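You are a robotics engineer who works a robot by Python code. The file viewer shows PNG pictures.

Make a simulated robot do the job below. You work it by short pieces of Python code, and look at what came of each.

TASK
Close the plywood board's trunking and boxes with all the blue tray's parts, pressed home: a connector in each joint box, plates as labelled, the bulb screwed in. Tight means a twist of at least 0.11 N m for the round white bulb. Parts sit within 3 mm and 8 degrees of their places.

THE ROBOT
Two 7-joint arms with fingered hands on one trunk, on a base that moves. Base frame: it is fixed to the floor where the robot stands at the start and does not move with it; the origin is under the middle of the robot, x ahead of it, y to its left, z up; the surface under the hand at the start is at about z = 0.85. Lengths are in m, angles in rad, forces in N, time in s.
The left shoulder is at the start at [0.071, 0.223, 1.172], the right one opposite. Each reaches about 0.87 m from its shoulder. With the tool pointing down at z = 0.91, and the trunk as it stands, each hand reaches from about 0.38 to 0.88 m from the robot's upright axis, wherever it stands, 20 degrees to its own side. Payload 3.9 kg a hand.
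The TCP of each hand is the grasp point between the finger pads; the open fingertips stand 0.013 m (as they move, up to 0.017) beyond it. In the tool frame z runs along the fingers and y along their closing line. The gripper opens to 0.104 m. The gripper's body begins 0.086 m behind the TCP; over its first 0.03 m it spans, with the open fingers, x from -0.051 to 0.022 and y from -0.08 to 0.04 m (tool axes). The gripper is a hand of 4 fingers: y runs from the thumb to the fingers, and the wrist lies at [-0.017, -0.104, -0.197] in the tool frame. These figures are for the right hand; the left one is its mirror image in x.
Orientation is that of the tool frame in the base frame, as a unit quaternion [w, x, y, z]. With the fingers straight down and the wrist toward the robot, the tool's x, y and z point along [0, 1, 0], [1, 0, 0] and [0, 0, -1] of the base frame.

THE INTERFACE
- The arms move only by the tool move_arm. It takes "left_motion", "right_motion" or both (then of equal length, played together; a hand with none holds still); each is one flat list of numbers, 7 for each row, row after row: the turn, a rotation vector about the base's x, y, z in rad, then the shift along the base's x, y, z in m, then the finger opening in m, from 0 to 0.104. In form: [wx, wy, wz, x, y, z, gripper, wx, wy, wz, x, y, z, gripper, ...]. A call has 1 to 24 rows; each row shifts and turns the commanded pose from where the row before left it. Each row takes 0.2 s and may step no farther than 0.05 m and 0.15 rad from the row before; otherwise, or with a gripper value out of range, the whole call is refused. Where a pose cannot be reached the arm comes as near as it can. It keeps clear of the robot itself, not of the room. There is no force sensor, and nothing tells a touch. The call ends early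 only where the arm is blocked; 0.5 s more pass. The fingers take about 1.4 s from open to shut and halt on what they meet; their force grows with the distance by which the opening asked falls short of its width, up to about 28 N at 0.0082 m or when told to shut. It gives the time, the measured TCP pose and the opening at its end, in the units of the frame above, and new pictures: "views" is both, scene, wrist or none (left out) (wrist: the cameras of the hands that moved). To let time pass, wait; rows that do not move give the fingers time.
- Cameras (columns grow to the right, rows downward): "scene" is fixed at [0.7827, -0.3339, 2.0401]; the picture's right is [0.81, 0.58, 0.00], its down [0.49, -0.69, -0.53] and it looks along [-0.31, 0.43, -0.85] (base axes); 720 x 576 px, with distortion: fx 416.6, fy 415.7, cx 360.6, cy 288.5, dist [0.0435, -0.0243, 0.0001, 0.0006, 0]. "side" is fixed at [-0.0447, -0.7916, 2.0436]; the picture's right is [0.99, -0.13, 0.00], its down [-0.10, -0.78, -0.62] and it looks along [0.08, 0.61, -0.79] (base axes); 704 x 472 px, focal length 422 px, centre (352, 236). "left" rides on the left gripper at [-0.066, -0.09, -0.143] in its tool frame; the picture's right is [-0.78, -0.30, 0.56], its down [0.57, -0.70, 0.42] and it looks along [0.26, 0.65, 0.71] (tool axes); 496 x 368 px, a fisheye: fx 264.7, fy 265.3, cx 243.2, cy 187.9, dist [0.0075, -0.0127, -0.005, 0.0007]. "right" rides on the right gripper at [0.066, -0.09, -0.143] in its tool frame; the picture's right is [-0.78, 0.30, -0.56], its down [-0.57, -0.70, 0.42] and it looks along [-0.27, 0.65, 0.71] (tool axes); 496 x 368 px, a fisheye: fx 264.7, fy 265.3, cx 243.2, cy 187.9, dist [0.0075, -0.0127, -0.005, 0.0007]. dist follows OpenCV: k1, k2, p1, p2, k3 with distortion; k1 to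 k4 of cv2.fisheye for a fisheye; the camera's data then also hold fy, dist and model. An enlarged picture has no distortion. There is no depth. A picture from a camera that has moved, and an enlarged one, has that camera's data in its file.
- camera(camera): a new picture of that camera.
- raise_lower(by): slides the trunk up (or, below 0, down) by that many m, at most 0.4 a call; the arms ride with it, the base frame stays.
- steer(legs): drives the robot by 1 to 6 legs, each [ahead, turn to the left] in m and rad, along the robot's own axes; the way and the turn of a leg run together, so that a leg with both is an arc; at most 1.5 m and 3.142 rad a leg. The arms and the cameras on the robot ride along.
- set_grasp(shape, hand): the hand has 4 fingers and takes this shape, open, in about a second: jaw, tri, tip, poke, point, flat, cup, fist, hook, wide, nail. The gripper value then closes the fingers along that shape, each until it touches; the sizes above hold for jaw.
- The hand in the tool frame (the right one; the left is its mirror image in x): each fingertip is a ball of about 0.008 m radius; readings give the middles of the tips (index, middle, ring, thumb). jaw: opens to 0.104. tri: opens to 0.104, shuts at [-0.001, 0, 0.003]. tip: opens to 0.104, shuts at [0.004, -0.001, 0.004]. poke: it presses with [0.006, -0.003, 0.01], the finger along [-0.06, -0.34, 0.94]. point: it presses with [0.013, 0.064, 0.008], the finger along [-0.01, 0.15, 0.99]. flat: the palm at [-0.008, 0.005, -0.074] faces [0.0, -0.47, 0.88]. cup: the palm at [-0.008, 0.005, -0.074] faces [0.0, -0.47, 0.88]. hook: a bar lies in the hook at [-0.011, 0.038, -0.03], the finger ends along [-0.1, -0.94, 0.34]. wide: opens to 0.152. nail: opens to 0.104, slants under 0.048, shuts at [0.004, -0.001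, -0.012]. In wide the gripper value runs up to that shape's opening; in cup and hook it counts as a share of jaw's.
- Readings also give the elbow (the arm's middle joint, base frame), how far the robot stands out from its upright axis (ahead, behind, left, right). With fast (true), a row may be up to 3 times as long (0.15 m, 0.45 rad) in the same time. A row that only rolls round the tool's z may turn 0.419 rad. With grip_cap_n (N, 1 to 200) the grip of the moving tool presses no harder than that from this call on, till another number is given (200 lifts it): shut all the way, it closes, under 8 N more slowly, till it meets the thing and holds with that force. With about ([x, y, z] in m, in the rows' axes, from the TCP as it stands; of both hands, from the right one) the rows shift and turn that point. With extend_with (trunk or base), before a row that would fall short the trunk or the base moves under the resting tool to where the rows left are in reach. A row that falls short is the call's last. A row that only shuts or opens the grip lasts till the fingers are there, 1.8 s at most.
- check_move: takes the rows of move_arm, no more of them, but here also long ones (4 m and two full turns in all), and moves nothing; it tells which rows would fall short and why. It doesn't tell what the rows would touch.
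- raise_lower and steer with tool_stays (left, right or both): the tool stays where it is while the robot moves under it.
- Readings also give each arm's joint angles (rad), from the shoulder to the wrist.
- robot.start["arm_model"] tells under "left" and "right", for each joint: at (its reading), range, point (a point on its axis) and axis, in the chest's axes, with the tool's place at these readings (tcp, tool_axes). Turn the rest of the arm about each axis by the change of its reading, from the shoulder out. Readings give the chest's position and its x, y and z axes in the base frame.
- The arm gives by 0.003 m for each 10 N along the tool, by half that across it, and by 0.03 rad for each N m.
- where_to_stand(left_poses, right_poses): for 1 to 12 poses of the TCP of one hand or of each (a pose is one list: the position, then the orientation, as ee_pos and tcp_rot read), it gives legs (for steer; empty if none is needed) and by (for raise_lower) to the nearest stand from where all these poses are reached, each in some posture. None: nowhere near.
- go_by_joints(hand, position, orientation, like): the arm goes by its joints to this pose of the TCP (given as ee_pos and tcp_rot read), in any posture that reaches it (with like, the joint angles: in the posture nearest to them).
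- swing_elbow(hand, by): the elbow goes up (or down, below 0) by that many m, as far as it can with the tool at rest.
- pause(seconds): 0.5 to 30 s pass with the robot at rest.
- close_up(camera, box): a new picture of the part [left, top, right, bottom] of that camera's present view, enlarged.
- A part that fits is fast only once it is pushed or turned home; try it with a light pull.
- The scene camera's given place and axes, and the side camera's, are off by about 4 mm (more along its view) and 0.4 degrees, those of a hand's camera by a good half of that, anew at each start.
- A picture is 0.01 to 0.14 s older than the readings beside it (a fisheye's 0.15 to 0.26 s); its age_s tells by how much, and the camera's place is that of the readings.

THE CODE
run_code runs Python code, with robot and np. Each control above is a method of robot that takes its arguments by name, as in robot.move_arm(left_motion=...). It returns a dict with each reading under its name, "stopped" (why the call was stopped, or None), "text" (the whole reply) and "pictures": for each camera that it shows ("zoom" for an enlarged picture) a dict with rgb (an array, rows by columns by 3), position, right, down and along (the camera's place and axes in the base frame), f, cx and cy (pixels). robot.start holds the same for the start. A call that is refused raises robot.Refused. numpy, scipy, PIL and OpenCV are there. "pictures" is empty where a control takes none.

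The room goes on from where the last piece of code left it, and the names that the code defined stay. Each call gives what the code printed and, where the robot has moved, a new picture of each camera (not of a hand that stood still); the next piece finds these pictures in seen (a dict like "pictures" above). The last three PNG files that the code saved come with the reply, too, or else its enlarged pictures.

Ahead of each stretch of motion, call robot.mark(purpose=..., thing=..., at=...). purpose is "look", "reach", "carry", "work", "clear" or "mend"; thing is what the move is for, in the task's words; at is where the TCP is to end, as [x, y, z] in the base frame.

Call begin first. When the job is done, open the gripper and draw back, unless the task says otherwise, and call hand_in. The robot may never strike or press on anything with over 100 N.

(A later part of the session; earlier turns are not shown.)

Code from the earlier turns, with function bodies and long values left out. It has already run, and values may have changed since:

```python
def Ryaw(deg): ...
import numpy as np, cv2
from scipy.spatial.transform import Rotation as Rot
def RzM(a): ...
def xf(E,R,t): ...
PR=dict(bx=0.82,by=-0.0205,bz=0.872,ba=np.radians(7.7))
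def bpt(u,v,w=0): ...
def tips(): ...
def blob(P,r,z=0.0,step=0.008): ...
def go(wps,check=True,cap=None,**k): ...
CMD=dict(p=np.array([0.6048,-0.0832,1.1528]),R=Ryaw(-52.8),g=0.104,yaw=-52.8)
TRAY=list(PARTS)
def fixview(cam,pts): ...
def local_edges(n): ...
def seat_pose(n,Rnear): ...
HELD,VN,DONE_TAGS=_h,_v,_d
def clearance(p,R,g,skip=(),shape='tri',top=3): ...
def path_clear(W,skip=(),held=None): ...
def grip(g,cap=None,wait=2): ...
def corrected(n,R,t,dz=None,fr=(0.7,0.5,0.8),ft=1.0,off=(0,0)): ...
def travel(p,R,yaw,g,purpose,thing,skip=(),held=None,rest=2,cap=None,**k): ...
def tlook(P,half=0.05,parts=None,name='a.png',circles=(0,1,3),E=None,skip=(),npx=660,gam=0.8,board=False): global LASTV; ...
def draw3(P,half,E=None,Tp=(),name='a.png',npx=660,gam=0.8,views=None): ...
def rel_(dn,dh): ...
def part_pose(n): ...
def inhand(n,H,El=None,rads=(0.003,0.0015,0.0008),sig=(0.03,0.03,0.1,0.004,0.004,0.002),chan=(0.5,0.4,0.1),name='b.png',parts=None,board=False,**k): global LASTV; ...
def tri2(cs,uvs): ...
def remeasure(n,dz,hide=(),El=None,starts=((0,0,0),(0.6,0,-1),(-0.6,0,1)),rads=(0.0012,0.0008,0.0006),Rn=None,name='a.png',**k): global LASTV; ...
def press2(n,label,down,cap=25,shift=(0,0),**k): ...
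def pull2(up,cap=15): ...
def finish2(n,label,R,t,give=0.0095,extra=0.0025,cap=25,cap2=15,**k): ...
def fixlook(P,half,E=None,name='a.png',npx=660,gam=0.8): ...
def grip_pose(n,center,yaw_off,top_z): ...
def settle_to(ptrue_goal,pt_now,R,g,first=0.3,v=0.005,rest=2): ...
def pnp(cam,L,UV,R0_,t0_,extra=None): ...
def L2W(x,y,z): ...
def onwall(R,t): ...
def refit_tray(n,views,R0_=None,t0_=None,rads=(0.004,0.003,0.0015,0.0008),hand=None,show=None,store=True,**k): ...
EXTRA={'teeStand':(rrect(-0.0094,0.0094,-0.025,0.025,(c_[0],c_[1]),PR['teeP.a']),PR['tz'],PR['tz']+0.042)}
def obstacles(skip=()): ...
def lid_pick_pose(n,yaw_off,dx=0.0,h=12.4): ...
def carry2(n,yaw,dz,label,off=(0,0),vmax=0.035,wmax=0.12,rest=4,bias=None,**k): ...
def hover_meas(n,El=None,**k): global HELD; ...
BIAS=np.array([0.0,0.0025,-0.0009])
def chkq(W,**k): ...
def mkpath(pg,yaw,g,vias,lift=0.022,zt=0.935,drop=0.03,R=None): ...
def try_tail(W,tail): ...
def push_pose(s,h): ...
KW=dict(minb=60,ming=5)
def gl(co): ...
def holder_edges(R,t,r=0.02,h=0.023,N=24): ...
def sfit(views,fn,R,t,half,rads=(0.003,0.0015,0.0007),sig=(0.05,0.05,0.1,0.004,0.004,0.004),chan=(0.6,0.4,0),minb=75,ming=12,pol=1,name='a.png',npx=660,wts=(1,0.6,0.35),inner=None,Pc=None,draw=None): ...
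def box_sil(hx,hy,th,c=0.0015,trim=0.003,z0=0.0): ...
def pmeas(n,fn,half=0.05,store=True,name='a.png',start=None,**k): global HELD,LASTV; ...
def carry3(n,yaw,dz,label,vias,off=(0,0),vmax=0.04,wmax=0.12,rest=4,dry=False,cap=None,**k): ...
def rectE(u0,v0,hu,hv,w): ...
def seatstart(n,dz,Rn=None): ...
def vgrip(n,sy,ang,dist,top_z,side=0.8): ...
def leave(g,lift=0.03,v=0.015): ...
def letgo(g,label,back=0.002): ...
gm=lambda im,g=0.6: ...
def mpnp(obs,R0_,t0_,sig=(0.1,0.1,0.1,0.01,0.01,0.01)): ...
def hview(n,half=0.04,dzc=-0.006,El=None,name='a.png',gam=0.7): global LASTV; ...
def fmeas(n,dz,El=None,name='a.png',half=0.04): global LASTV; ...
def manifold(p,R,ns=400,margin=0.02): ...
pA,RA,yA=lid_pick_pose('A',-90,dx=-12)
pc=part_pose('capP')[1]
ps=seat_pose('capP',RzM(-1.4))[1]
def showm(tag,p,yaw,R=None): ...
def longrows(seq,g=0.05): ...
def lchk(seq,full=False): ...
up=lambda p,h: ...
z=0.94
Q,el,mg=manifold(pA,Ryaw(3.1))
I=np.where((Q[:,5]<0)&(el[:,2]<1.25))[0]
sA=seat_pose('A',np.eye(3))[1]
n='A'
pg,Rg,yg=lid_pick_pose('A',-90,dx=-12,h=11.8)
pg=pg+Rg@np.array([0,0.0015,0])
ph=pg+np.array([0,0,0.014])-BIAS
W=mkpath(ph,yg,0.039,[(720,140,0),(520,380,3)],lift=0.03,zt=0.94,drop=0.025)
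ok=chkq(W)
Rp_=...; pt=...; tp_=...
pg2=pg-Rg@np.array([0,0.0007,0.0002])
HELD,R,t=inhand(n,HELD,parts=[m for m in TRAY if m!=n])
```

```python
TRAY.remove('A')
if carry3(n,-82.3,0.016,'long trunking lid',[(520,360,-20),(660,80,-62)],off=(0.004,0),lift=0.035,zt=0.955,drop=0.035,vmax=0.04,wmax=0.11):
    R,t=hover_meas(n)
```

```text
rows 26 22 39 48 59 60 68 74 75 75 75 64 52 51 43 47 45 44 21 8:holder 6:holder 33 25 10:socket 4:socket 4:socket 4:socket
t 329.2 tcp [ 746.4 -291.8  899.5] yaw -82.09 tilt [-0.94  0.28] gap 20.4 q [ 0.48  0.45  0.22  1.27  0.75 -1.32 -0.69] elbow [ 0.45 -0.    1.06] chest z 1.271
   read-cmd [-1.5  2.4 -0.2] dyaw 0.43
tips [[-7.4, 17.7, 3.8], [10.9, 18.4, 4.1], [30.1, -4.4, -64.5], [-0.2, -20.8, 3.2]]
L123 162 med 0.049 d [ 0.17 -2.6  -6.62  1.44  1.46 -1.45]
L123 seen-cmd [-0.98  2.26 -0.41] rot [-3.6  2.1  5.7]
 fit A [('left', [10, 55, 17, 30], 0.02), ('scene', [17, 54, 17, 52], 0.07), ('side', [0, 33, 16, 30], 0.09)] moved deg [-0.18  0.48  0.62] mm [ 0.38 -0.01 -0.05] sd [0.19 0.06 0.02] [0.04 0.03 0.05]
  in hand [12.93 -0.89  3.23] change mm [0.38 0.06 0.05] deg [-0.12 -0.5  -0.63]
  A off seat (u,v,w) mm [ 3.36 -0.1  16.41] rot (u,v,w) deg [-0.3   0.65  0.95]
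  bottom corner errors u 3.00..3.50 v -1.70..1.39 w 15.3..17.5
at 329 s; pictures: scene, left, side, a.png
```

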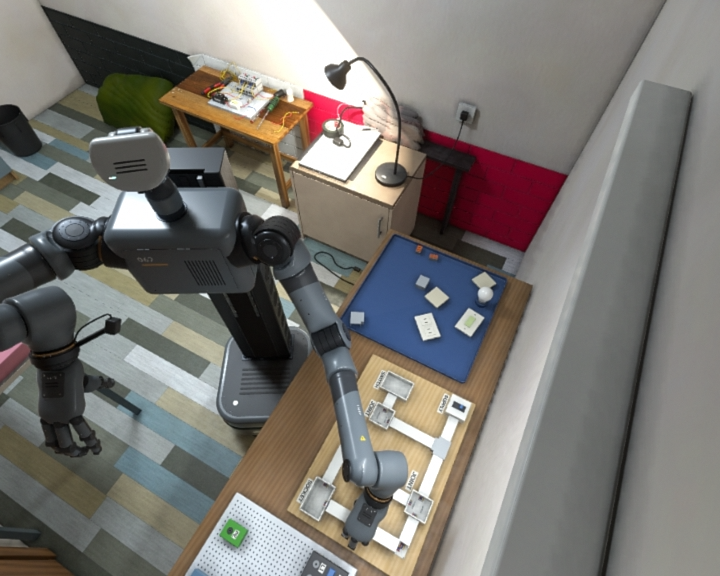

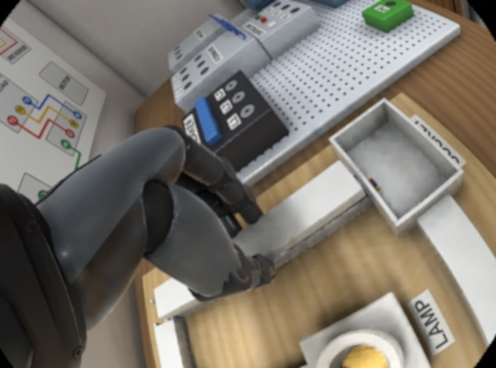

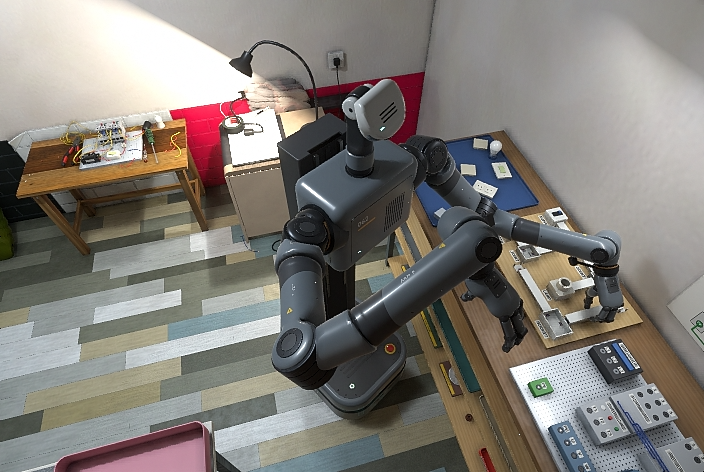

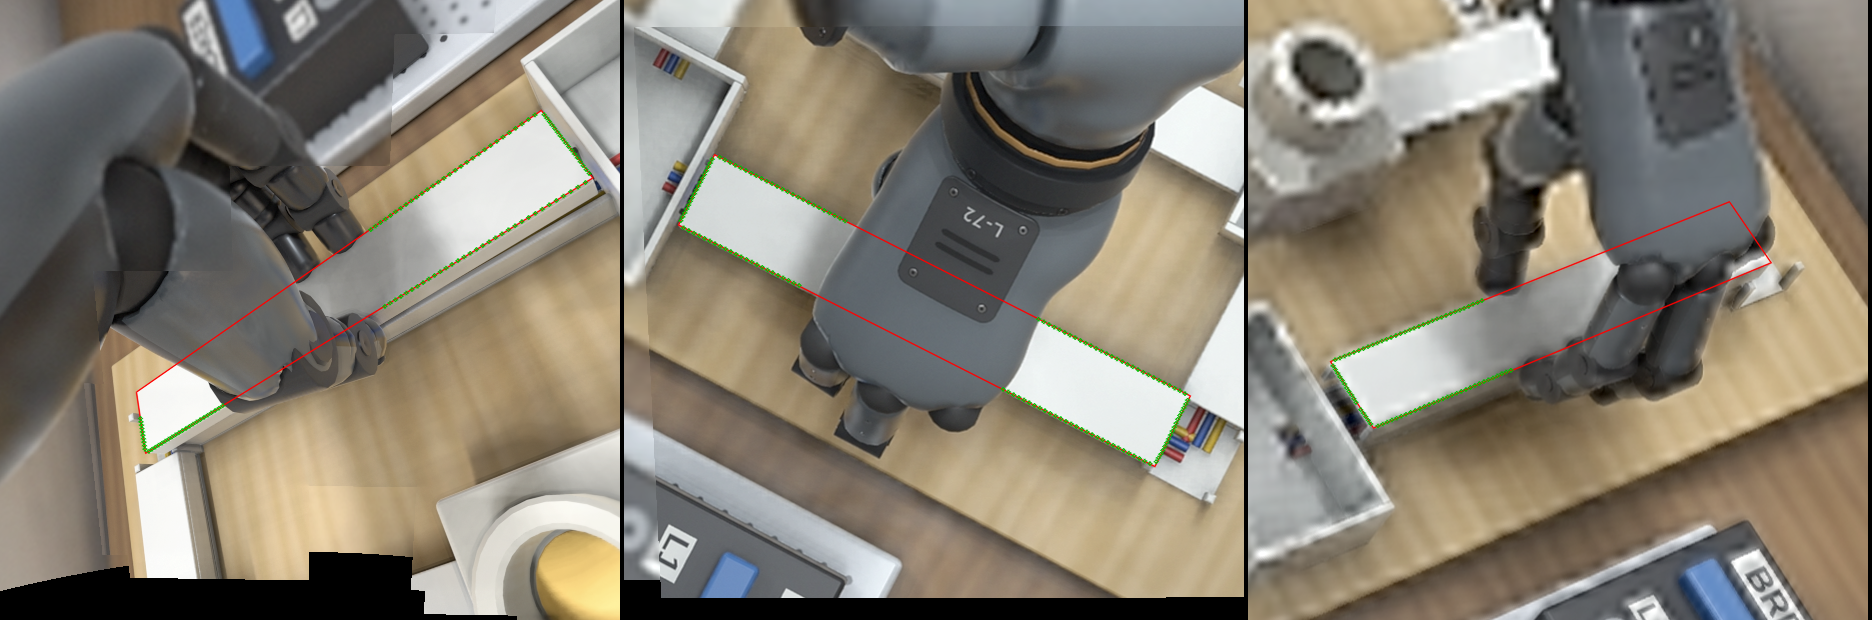

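```python
p1,R1=corrected(n,R,t,0.012,fr=(0.5,0.8,0.9),off=(0.0003,0))
go([(p1,R1,0.0,0.004,CMD['yaw'])],rest=4,blend=False)
R,t=hover_meas(n)
```

```text
t 330.5 tcp [ 743.  -292.2  893.8] yaw -83.12 tilt [-0.69 -0.04] gap 20.4 q [ 0.47  0.44  0.21  1.28  0.75 -1.32 -0.71] elbow [ 0.45 -0.    1.06] chest z 1.271
   read-cmd [-1.7  2.1 -1.3] dyaw 0.26
L124 158 med 0.049 d [ 0.56  1.02 -4.78  2.09  1.43 -1.54]
L124 seen-cmd [-1.51  2.45 -0.68] rot [-1.6  3.8  2.6]
 fit A [('left', [10, 56, 17, 30], 0.01), ('scene', [17, 54, 17, 53], 0.07), ('side', [0, 38, 17, 30], 0.05)] moved deg [-0.12 -0.06  0.  ] mm [ 0.03 -0.06 -0.09] sd [0.19 0.05 0.02] [0.04 0.03 0.05]
  in hand [12.95 -0.83  3.31] change mm [0.02 0.06 0.09] deg [-0.13  0.05  0.  ]
  A off seat (u,v,w) mm [-0.22  0.15 11.62] rot (u,v,w) deg [-0.15  0.17 -0.08]
  bottom corner errors u -0.27..-0.23 v -0.00..0.26 w 11.3..11.9
at 331 s; pictures: scene, left, side, a.png
```

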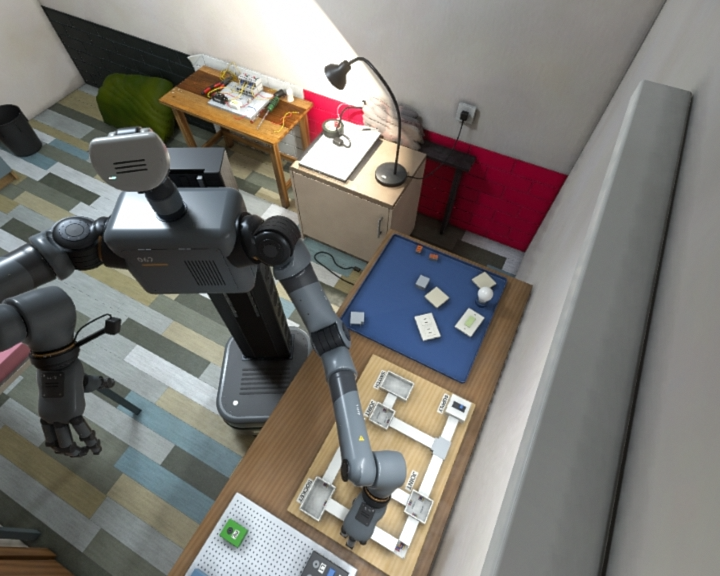

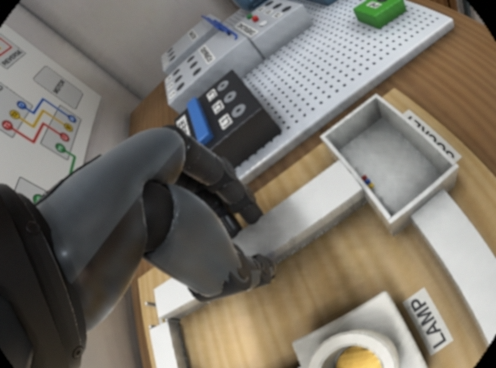

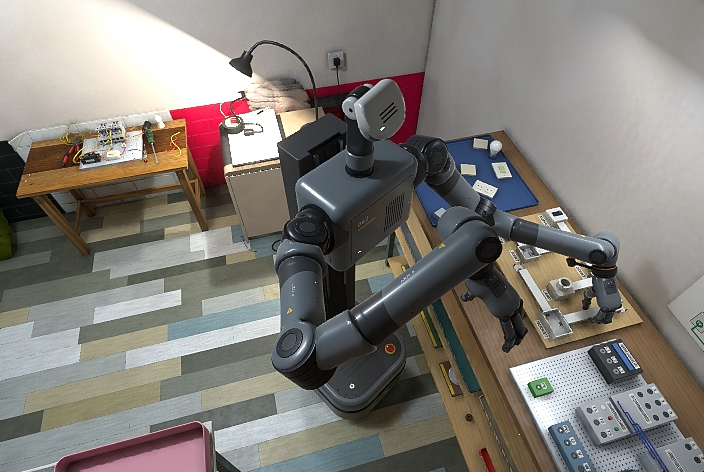

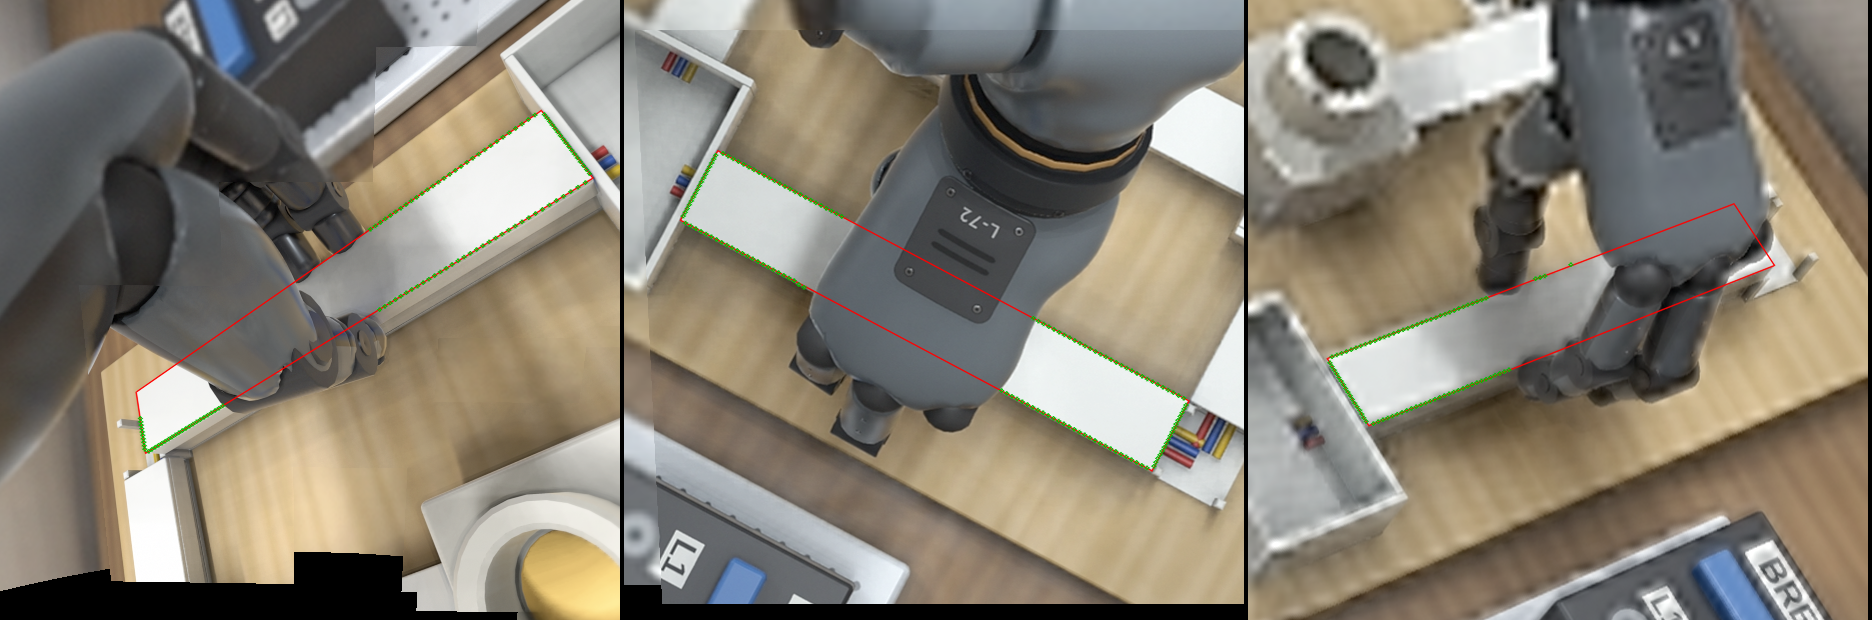

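```python
go([(CMD['p']+np.array([0,0,-0.0088]),CMD['R'],0.0,0.003,CMD['yaw'])],rest=3,blend=False)
R,t=remeasure(n,0.003,starts=((0,0,0),(0,0,4)))
```

```text
t 331.8 tcp [ 742.8 -290.8  886.2] yaw -83.12 tilt [-0.68 -0.16] gap 21.6 q [ 0.46  0.44  0.21  1.26  0.76 -1.3  -0.72] elbow [ 0.45 -0.    1.05] chest z 1.271
   read-cmd [-1.9  3.5 -0.1] dyaw 0.26
L125 173 med 0.045 d [ 1.11  0.48 -5.06  2.11  1.56 -2.02]
L125 seen-cmd [-1.63  2.85 -0.42] rot [-2.4  3.7  2.8]
 fit A [('left', [10, 56, 17, 30], 0.04), ('scene', [4, 54, 17, 53], 0.05), ('side', [0, 42, 0, 30], 0.07)] moved deg [-1.13  1.6  -0.05] mm [0.1 0.4 0.1] sd [0.2  0.06 0.02] [0.05 0.03 0.05]
  A off seat (u,v,w) mm [0.16 0.38 3.1 ] rot (u,v,w) deg [-0.9   1.74 -0.05]
 fit A [('left', [3, 20, 17, 17], 0.11), ('scene', [0, 54, 17, 53], 0.11), ('side', [0, 31, 0, 30], 0.17)] moved deg [-1.92 -1.02 -0.16] mm [ 0.08  0.27 -0.97] sd [0.35 0.11 0.03] [0.05 0.03 0.11]
  A off seat (u,v,w) mm [0.11 0.25 6.03] rot (u,v,w) deg [-2.04 -0.75 -0.16]
  points [313, 242] take 0
  bottom corner errors u -0.18..-0.08 v 0.12..0.32 w 0.1..6.1
at 332 s; pictures: scene, left, side, a.png
```

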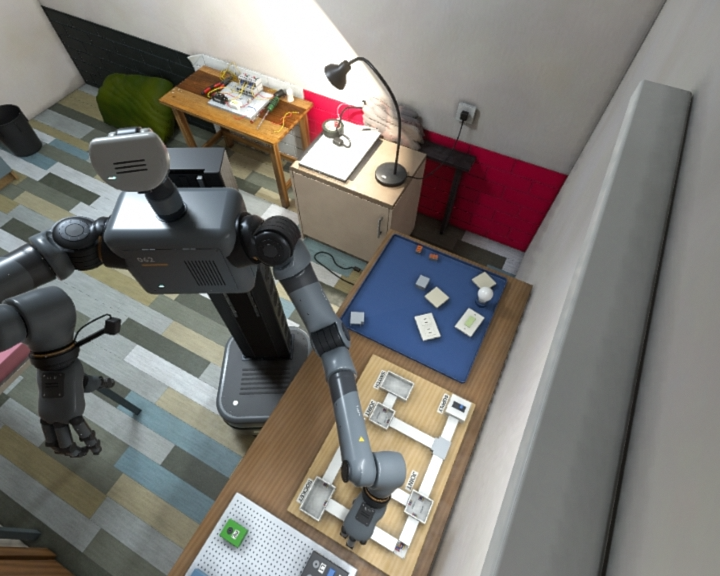

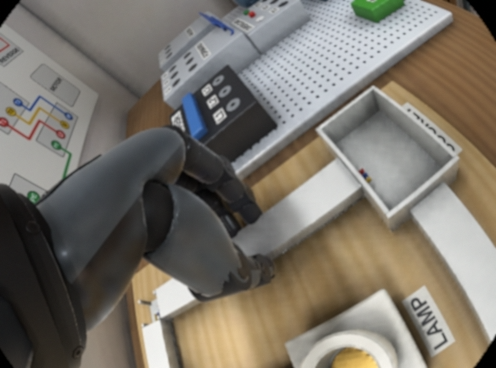

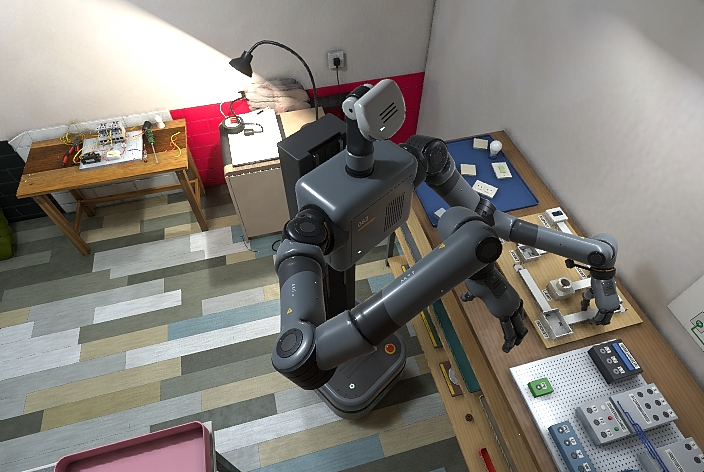

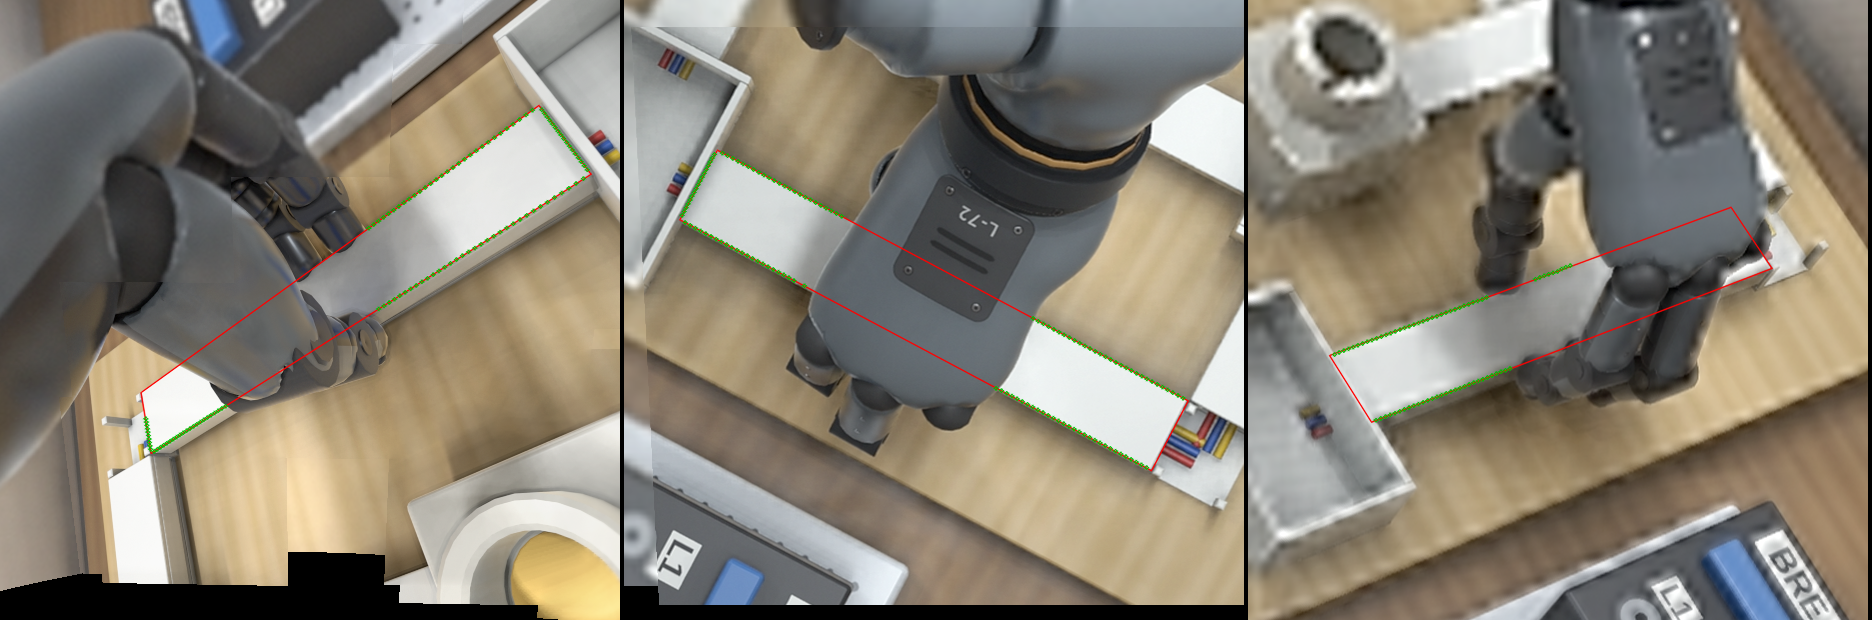

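```python
press2(n,'long trunking lid',0.005,cap=20,shift=(0.0007,-0.0004))
R,t=remeasure(n,0.0015,starts=((0,0,0),(0,0,1.5)),Rn=R)
```

```text
t 332.9 tcp [ 743.3 -291.6  883. ] yaw -83.23 tilt [-0.67 -0.27] gap 20.4 q [ 0.46  0.44  0.2   1.25  0.76 -1.29 -0.73] elbow [ 0.45 -0.    1.05] chest z 1.270
   give 1.7
L126 171 med 0.045 d [ 2.01 -1.82 -4.28  1.33  0.64 -3.87]
L126 seen-cmd [-2.08  3.13  1.72] rot [-4.   1.7  2.7]
 fit A [('left', [9, 54, 17, 30], 0.03), ('scene', [0, 54, 17, 54], 0.05), ('side', [0, 38, 0, 29], 0.08)] moved deg [ 0.45 -0.48 -0.18] mm [ 0.52  0.02 -0.07] sd [0.19 0.06 0.02] [0.05 0.03 0.05]
  A off seat (u,v,w) mm [ 0.52 -0.05  1.43] rot (u,v,w) deg [ 0.39 -0.53 -0.18]
 fit A [('left', [9, 54, 17, 30], 0.03), ('scene', [0, 54, 17, 54], 0.05), ('side', [0, 38, 0, 29], 0.08)] moved deg [ 0.46 -0.48 -0.18] mm [ 0.52  0.02 -1.57] sd [0.19 0.06 0.02] [0.05 0.03 0.05]
  A off seat (u,v,w) mm [ 0.52 -0.05  1.43] rot (u,v,w) deg [ 0.39 -0.53 -0.18]
  points [302, 302] take 0
  bottom corner errors u 0.56..0.66 v -0.28..0.32 w 0.5..2.4
at 333 s; pictures: scene, side, a.png
```

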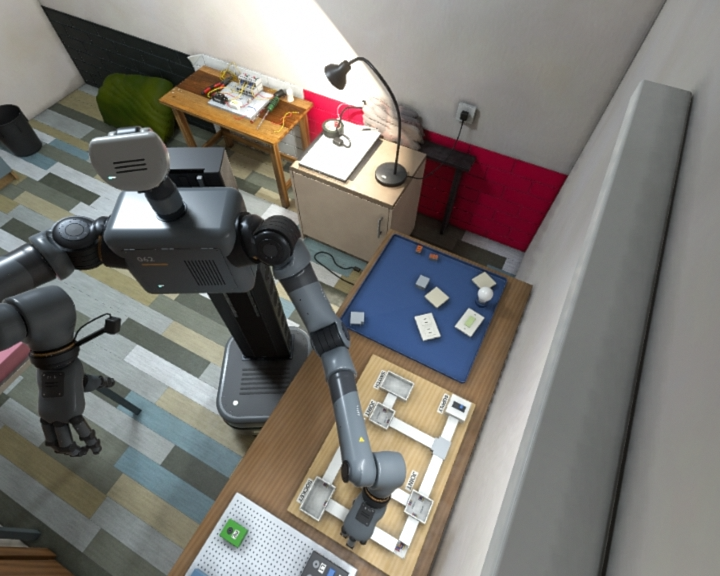

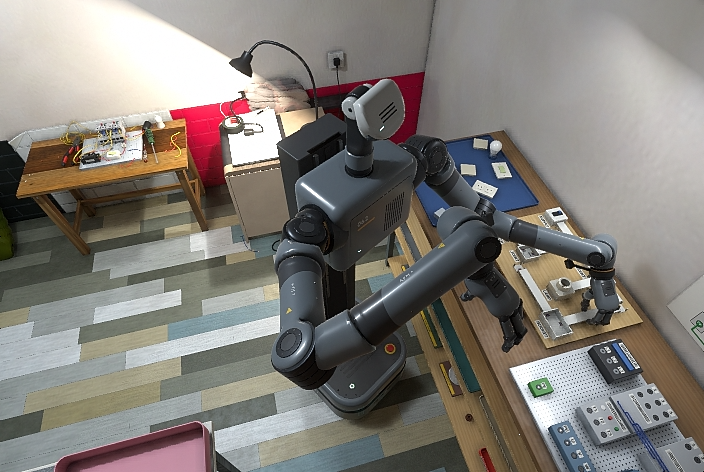

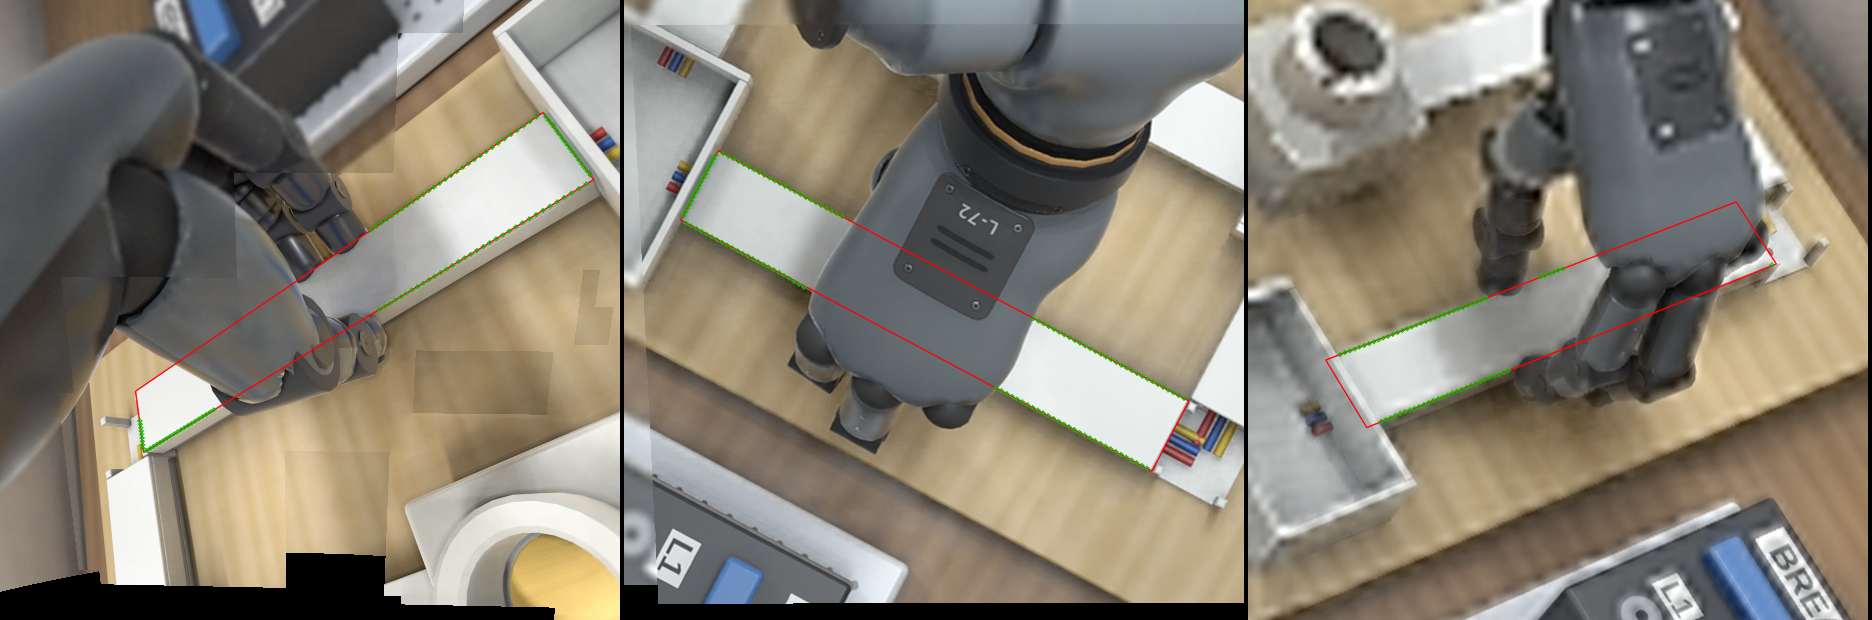

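```python
press2(n,'long trunking lid',0.010,cap=26,shift=(-0.0002,0)); tips()
R,t=remeasure(n,0.0005,starts=((0,0,0),(0,0,1.2)),Rn=R)
```

```text
t 334.4 tcp [ 742.5 -291.3  881. ] yaw -83.12 tilt [-0.75 -0.85] gap 21.4 q [ 0.47  0.44  0.2   1.24  0.75 -1.27 -0.73] elbow [ 0.45 -0.    1.05] chest z 1.270
   give 9.7
tips [[-8.2, 17.5, 2.5], [11.2, 16.9, 3.7], [30.1, -4.4, -64.5], [0.1, -19.6, 2.0]]
L127 155 med 0.133 d [ 6.37  2.86 -8.56 -1.76 -2.68 -6.45]
L127 seen-cmd [-2.1   1.58  6.72] rot [-6.6  8.7  1.3]
 fit A [('left', [2, 56, 17, 31], 0.02), ('scene', [16, 54, 17, 51], 0.08), ('side', [0, 37, 0, 28], 0.18)] moved deg [ 0.55  0.57 -0.19] mm [ 0.31  0.12 -1.25] sd [0.19 0.08 0.03] [0.04 0.03 0.07]
  A off seat (u,v,w) mm [ 0.32  0.08 -0.75] rot (u,v,w) deg [ 0.62  0.49 -0.19]
 fit A [('left', [4, 33, 17, 21], 0.1), ('scene', [8, 54, 17, 51], 0.08), ('side', [0, 37, 0, 31], 0.12)] moved deg [-0.09 -0.66 -0.24] mm [ 0.29  0.05 -1.09] sd [0.28 0.09 0.03] [0.05 0.03 0.08]
  A off seat (u,v,w) mm [0.29 0.01 0.61] rot (u,v,w) deg [-0.18 -0.64 -0.24]
  points [309, 273] take 0
  bottom corner errors u 0.19..0.29 v -0.11..0.49 w -1.7..0.2
at 334 s; pictures: scene, side, a.png
```

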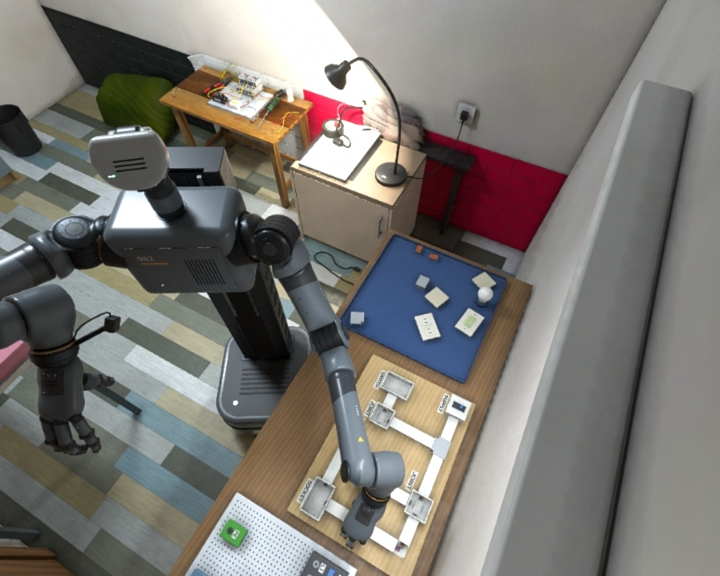

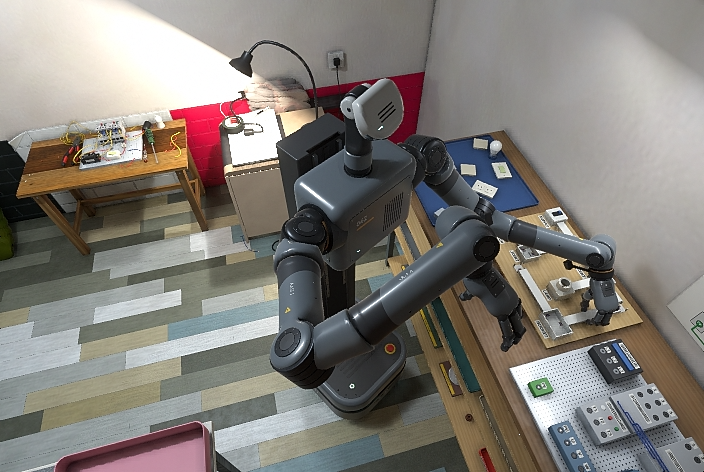

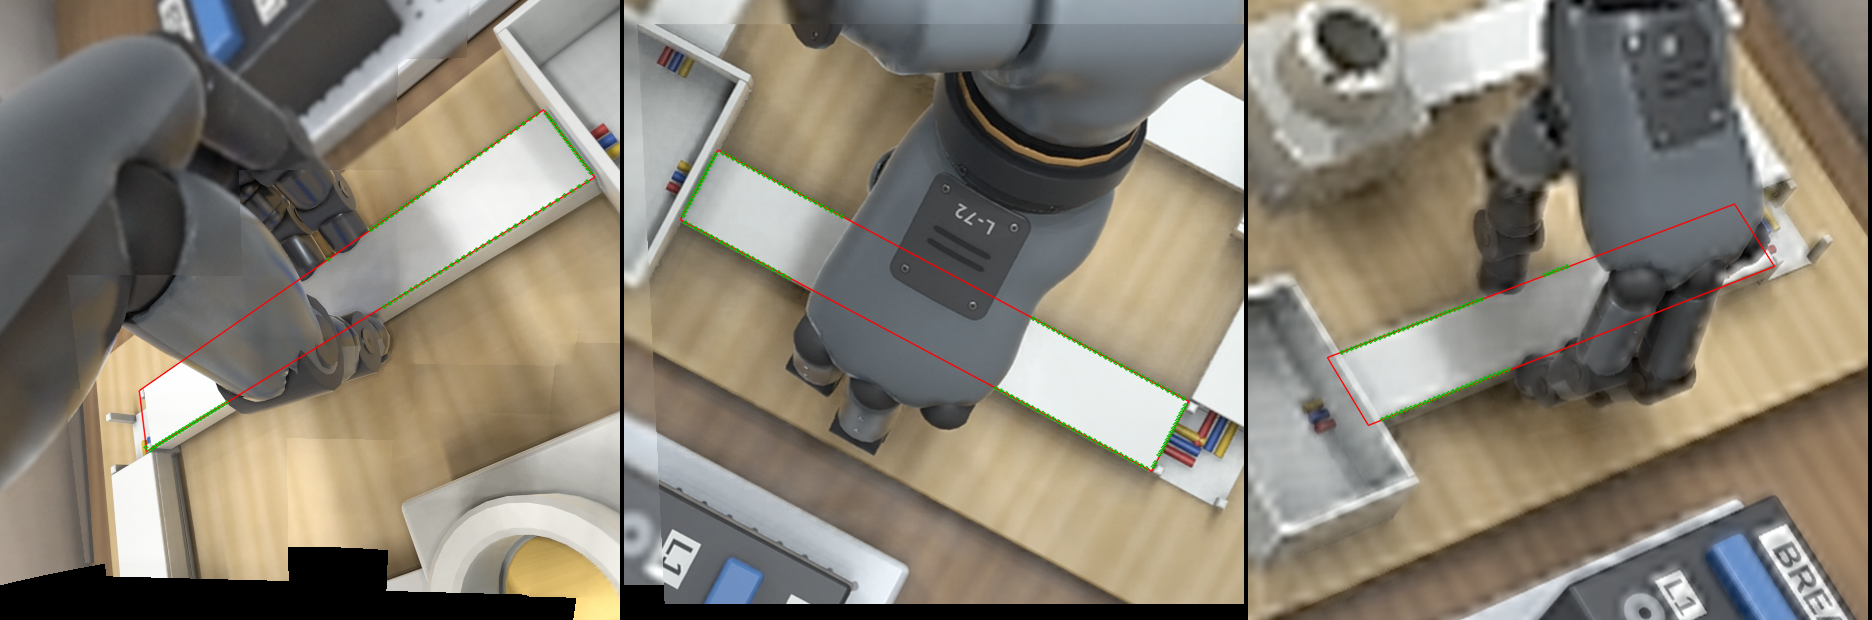

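```python
pull2(0.0097+0.0038,cap=15); tips()
R,t=remeasure(n,0.0005,starts=((0,0,0),(0,0,2)),Rn=R)
```

```text
t 335.7 tcp [ 741.9 -291.4  882.6] yaw -83.12 tilt [-0.44 -0.37] gap 19.6 q [ 0.46  0.44  0.2   1.25  0.75 -1.29 -0.72] elbow [0.45 0.   1.05] chest z 1.270
   give -2.2
tips [[-8.1, 18.2, 3.7], [10.5, 17.8, 3.9], [30.1, -4.4, -64.5], [-0.2, -21.4, 2.7]]
L128 173 med 0.048 d [-0.1  -0.76 -4.11  3.04  1.92 -0.77]
L128 seen-cmd [-1.77  2.54 -1.98] rot [-1.7  1.9  3.3]
 fit A [('left', [10, 55, 17, 30], 0.04), ('scene', [0, 54, 17, 53], 0.03), ('side', [0, 41, 0, 28], 0.08)] moved deg [-0.35  0.09 -0.2 ] mm [ 0.52  0.   -0.07] sd [0.2  0.06 0.02] [0.05 0.03 0.05]
  A off seat (u,v,w) mm [ 0.52 -0.07  0.43] rot (u,v,w) deg [-0.33  0.14 -0.2 ]
 fit A [('left', [10, 55, 17, 30], 0.04), ('scene', [0, 54, 17, 53], 0.03), ('side', [0, 41, 0, 28], 0.08)] moved deg [-0.35  0.09 -0.2 ] mm [ 0.52  0.   -2.07] sd [0.2  0.06 0.02] [0.05 0.03 0.05]
  A off seat (u,v,w) mm [ 0.52 -0.07  0.43] rot (u,v,w) deg [-0.33  0.14 -0.2 ]
  points [305, 305] take 0
  bottom corner errors u 0.45..0.54 v -0.45..0.20 w 0.1..0.7
at 336 s; pictures: scene, right, side, a.png
```

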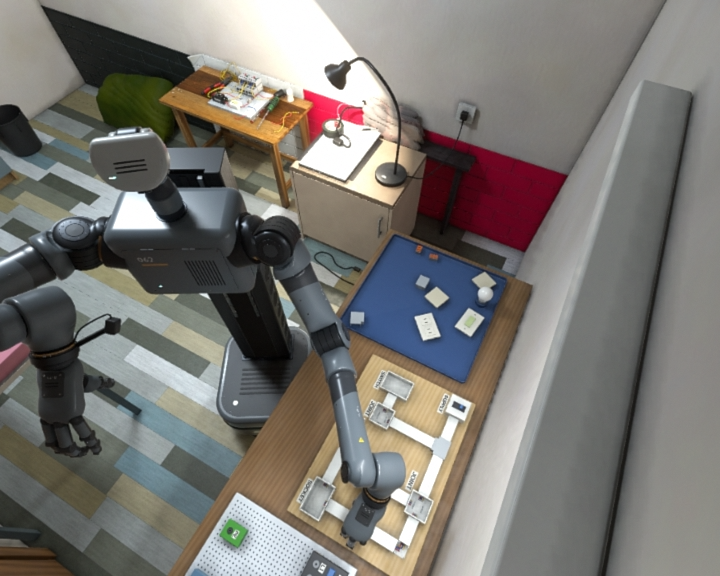

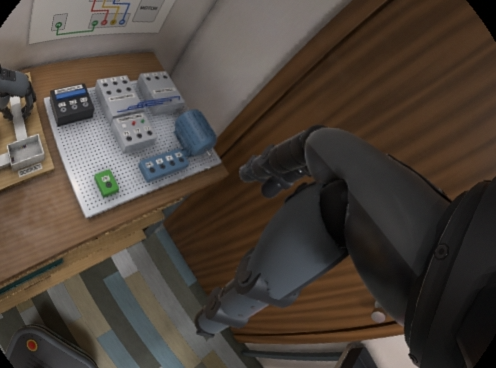

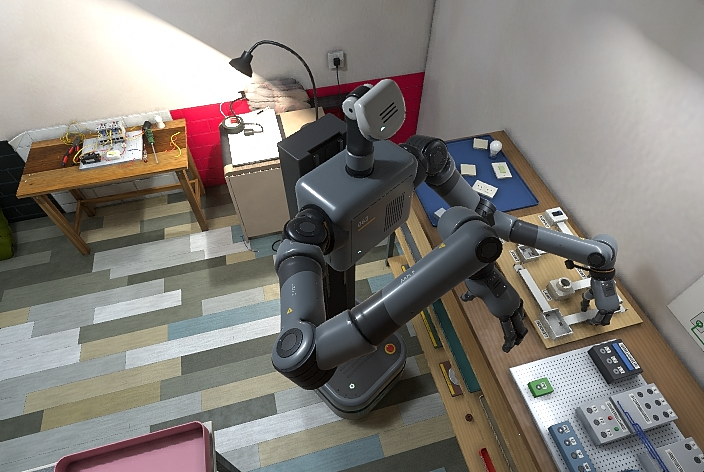

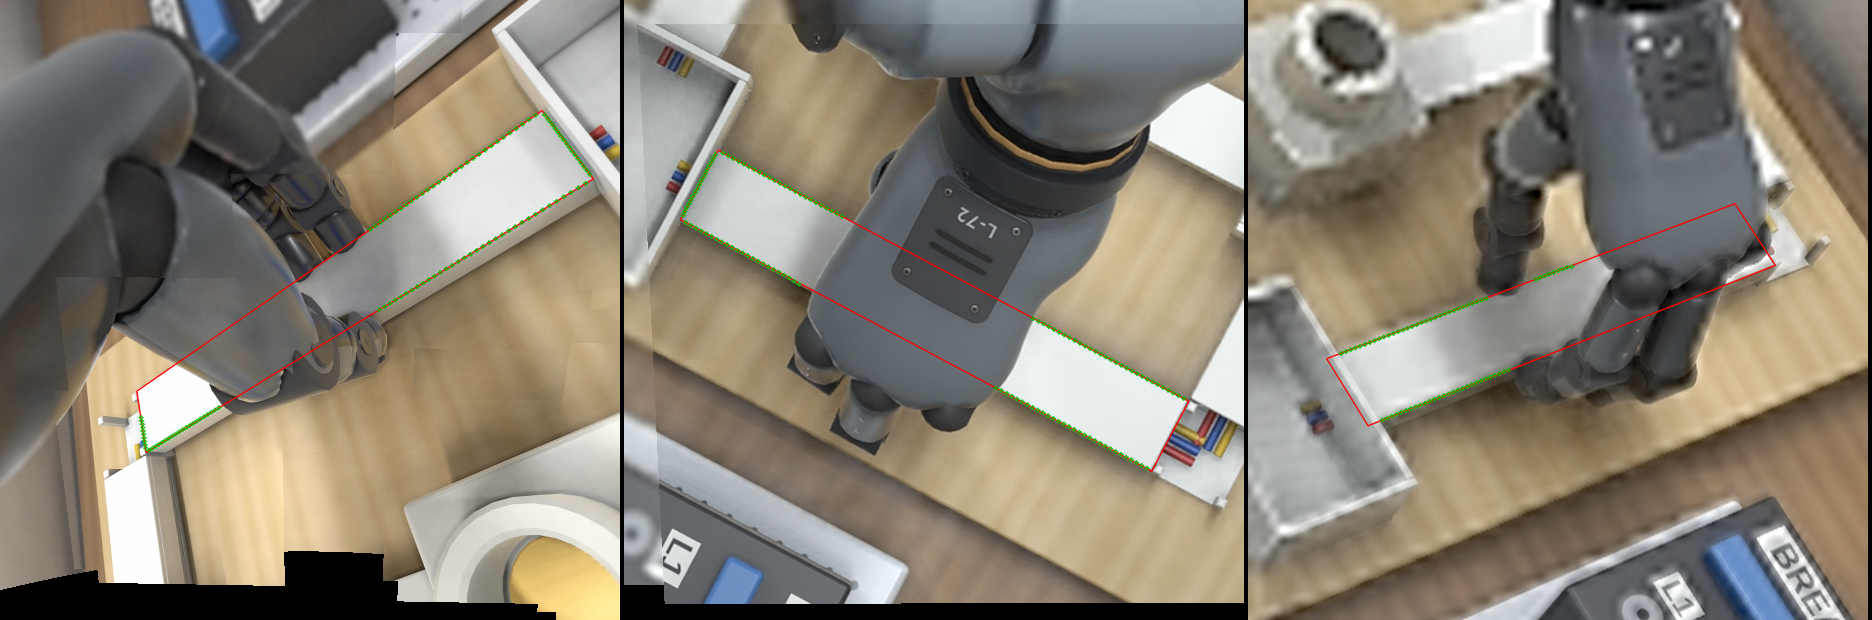

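```python
DONE_TAGS.append('A')
n='elbowP'
Rp_,tp_=part_pose(n); Ve=fixview('scene',blob(tp_,0.04)); refit_tray(n,[Ve],show='a.png',**KW)
def vgrip2(n,th,dirdeg,dist,top_z,bias):
    d=np.array([np.cos(np.radians(dirdeg)),np.sin(np.radians(dirdeg))]); c=np.array(th)+d*dist+np.array(bias)
    Rp_,tp_=part_pose(n); yaw=np.degrees(PR[n+'.a'])+dirdeg; R=Ryaw(yaw)
    return tp_+Rp_@np.array([c[0],c[1],0])/1000+R@np.array([-0.0003,0,-top_z/1000]),R,yaw
sE=seat_pose(n,RzM(1.7))[1]; print(sE,np.degrees(np.arctan2(*seat_pose(n,RzM(1.7))[0][[1,0],0])))
z=0.945
for dd,bias in ((248,(-0.74,0.3)),(225,(0,0)),(202,(0.3,-0.74))):
    pg,Rg,yg=vgrip2(n,(23.9,23.9),dd,28.8,-3.0,bias); ys=97.7+dd-360
    print(dd,np.round(pg,4),round(yg,1),round(ys,1),clearance(pg,Rg,0.054,skip=(n,)))
    for y0 in (yg-360,yg):
        ya=CMD['yaw']
        seq=[(up(CMD['p'],.06),CMD['R']),((.62,-.05,z),ya+(y0-ya)*.35),((.5,.12,z),ya+(y0-ya)*.7),(up(pg,.04),y0),(pg,y0),(up(pg,.06),y0),((.55,.1,z),y0+(ys-y0)*.35),((.72,-.08,z),y0+(ys-y0)*.7),(up(sE,.05),ys),(sE,ys)]
        print('   ',round(y0),lchk(seq))
```

```text
fit elbowP [('scene', [21, 4, 4, 21, 27, 27], 0.05)] moved deg [ 0.01  0.   -0.01] mm [-0.04  0.05  0.  ] sd [0.06 0.06 0.23] [0.07 0.08 0.1 ]
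  elbowP at [407.9 170.2] -57.6 deg
[ 0.8627 -0.2753  0.8825] 97.69692133598755
248 [0.4124 0.1587 0.8698] 190.4 -14.3 [(-1.6, 'rim'), (147.7, 'soP'), (154.2, 'switch')]
    -170 every row is in reach
    190 left hand would fall short: row 3, 4, 5, 6, 7, 8 (row 3: joint 4, 6, 7 at its end (1 is at the shoulder); short by 0.053 m and 0.419 rad; another posture of the arm reaches the last pose; with extend_with the robot looks
225 [0.4129 0.1694 0.8698] 167.4 -37.3 [(-1.1, 'rim'), (150.2, 'switch'), (152.3, 'soP')]
    -193 every row is in reach
    167 left hand would fall short: row 3, 4, 5, 6, 7, 8 (row 3: the arm would meet the robot's body; short by 0.044 m and 0.314 rad; another posture of the arm reaches the last pose; with extend_with the robot looks for a place
202 [0.4172 0.1792 0.8698] 144.4 -60.3 [(7.5, 'rim'), (149.4, 'switch'), (157.9, 'soP')]
    -216 left hand would fall short: row 6 (row 6: joint 2, 4 at its end (1 is at the shoulder); short by 0.021 m and 0.0 rad; another posture of the arm reaches the last pose; with extend_with the robot looks for a place from wh
    144 left hand would fall short: row 4, 5, 6, 7 (row 4: the arm would meet the robot's body; short by 0.108 m and 1.204 rad; another posture of the arm reaches the last pose; with extend_with the robot looks for a place from
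at 336 s; pictures: scene, side, a.png
```

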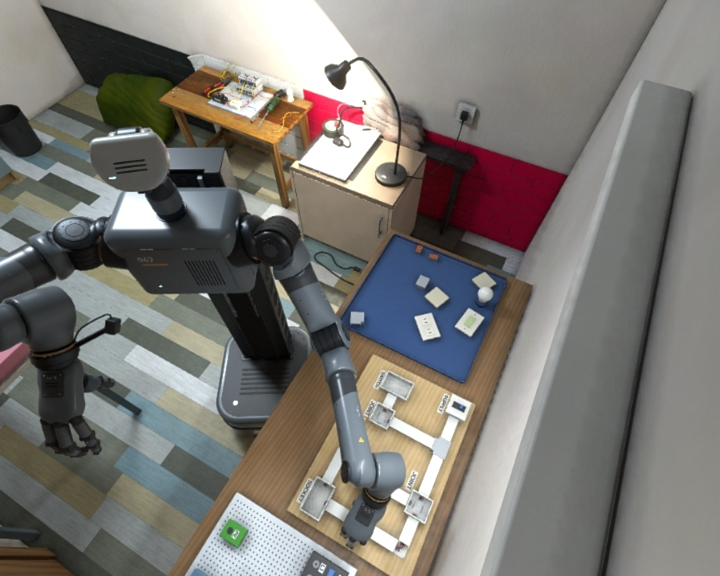

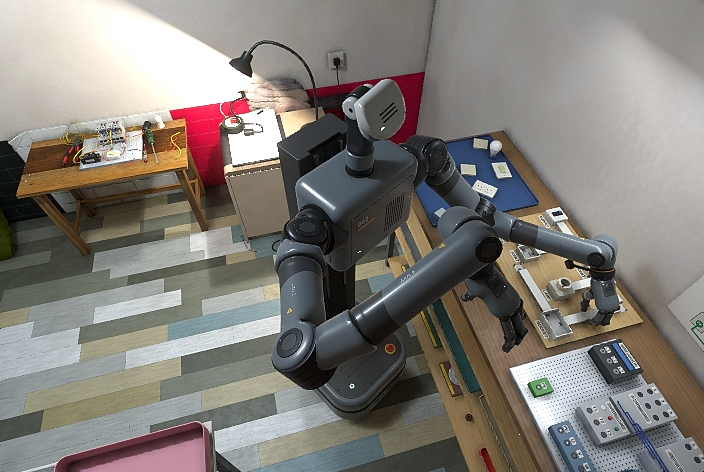

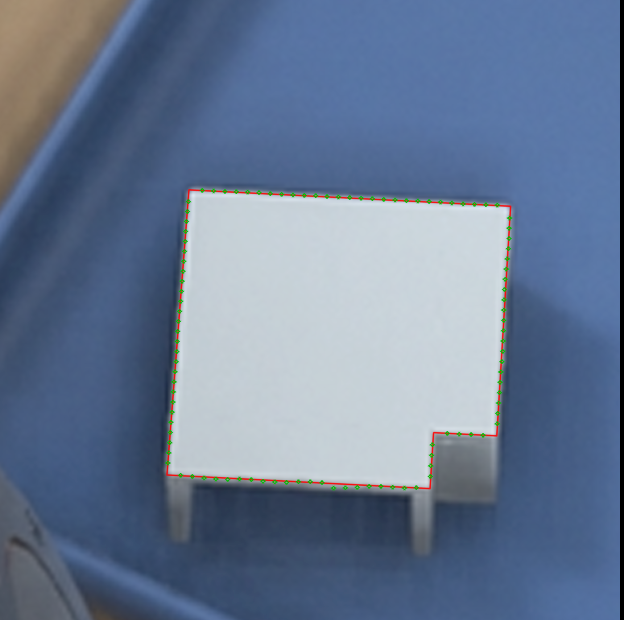

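```python
print([(o[0],np.round(o[2:],4).tolist()) for o in obstacles() if o[0]=='rim'][:1])
for dist in (28.8,27.5,26.5,25.5):
  for g_ in (0.050,0.052,0.054):
    pg,Rg,yg=vgrip2(n,(23.9,23.9),248,dist,-2.5,(-0.74,0.3))
    T_=np.array([[-9,g_*500+7.3,3.5],[10.5,g_*500+7.8,3.5],[0.2,-g_*500-9,3]])/1000@Rg.T+pg
    print(dist,g_,clearance(pg,Rg,g_,skip=(n,),top=1),np.round((T_-tp_)@Rp_*1000,1)[:,:2].tolist())
```

```text
[('rim', [0.8541, 0.8656])]
28.8 0.05 [(0.0, 'rim')] [[-8.4, -29.0], [9.5, -36.7], [25.0, 29.0]]
28.8 0.052 [(-0.6, 'rim')] [[-8.8, -29.9], [9.1, -37.7], [25.3, 30.0]]
28.8 0.054 [(-1.3, 'rim')] [[-9.2, -30.8], [8.7, -38.6], [25.7, 30.9]]
27.5 0.05 [(1.1, 'rim')] [[-7.9, -27.8], [10.0, -35.5], [25.4, 30.3]]
27.5 0.052 [(0.4, 'rim')] [[-8.3, -28.7], [9.6, -36.5], [25.8, 31.2]]
27.5 0.054 [(-0.3, 'rim')] [[-8.7, -29.6], [9.2, -37.4], [26.2, 32.1]]
26.5 0.05 [(2.0, 'rim')] [[-7.6, -26.8], [10.3, -34.6], [25.8, 31.2]]
26.5 0.052 [(1.2, 'rim')] [[-7.9, -27.8], [10.0, -35.5], [26.2, 32.1]]
26.5 0.054 [(0.5, 'rim')] [[-8.3, -28.7], [9.6, -36.5], [26.6, 33.0]]
25.5 0.05 [(2.8, 'rim')] [[-7.2, -25.9], [10.7, -33.7], [26.2, 32.1]]
25.5 0.052 [(2.1, 'rim')] [[-7.6, -26.8], [10.3, -34.6], [26.6, 33.0]]
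25.5 0.054 [(1.3, 'rim')] [[-7.9, -27.8], [10.0, -35.5], [26.9, 34.0]]
at 336 s; pictures: none, as the robot has not moved
```

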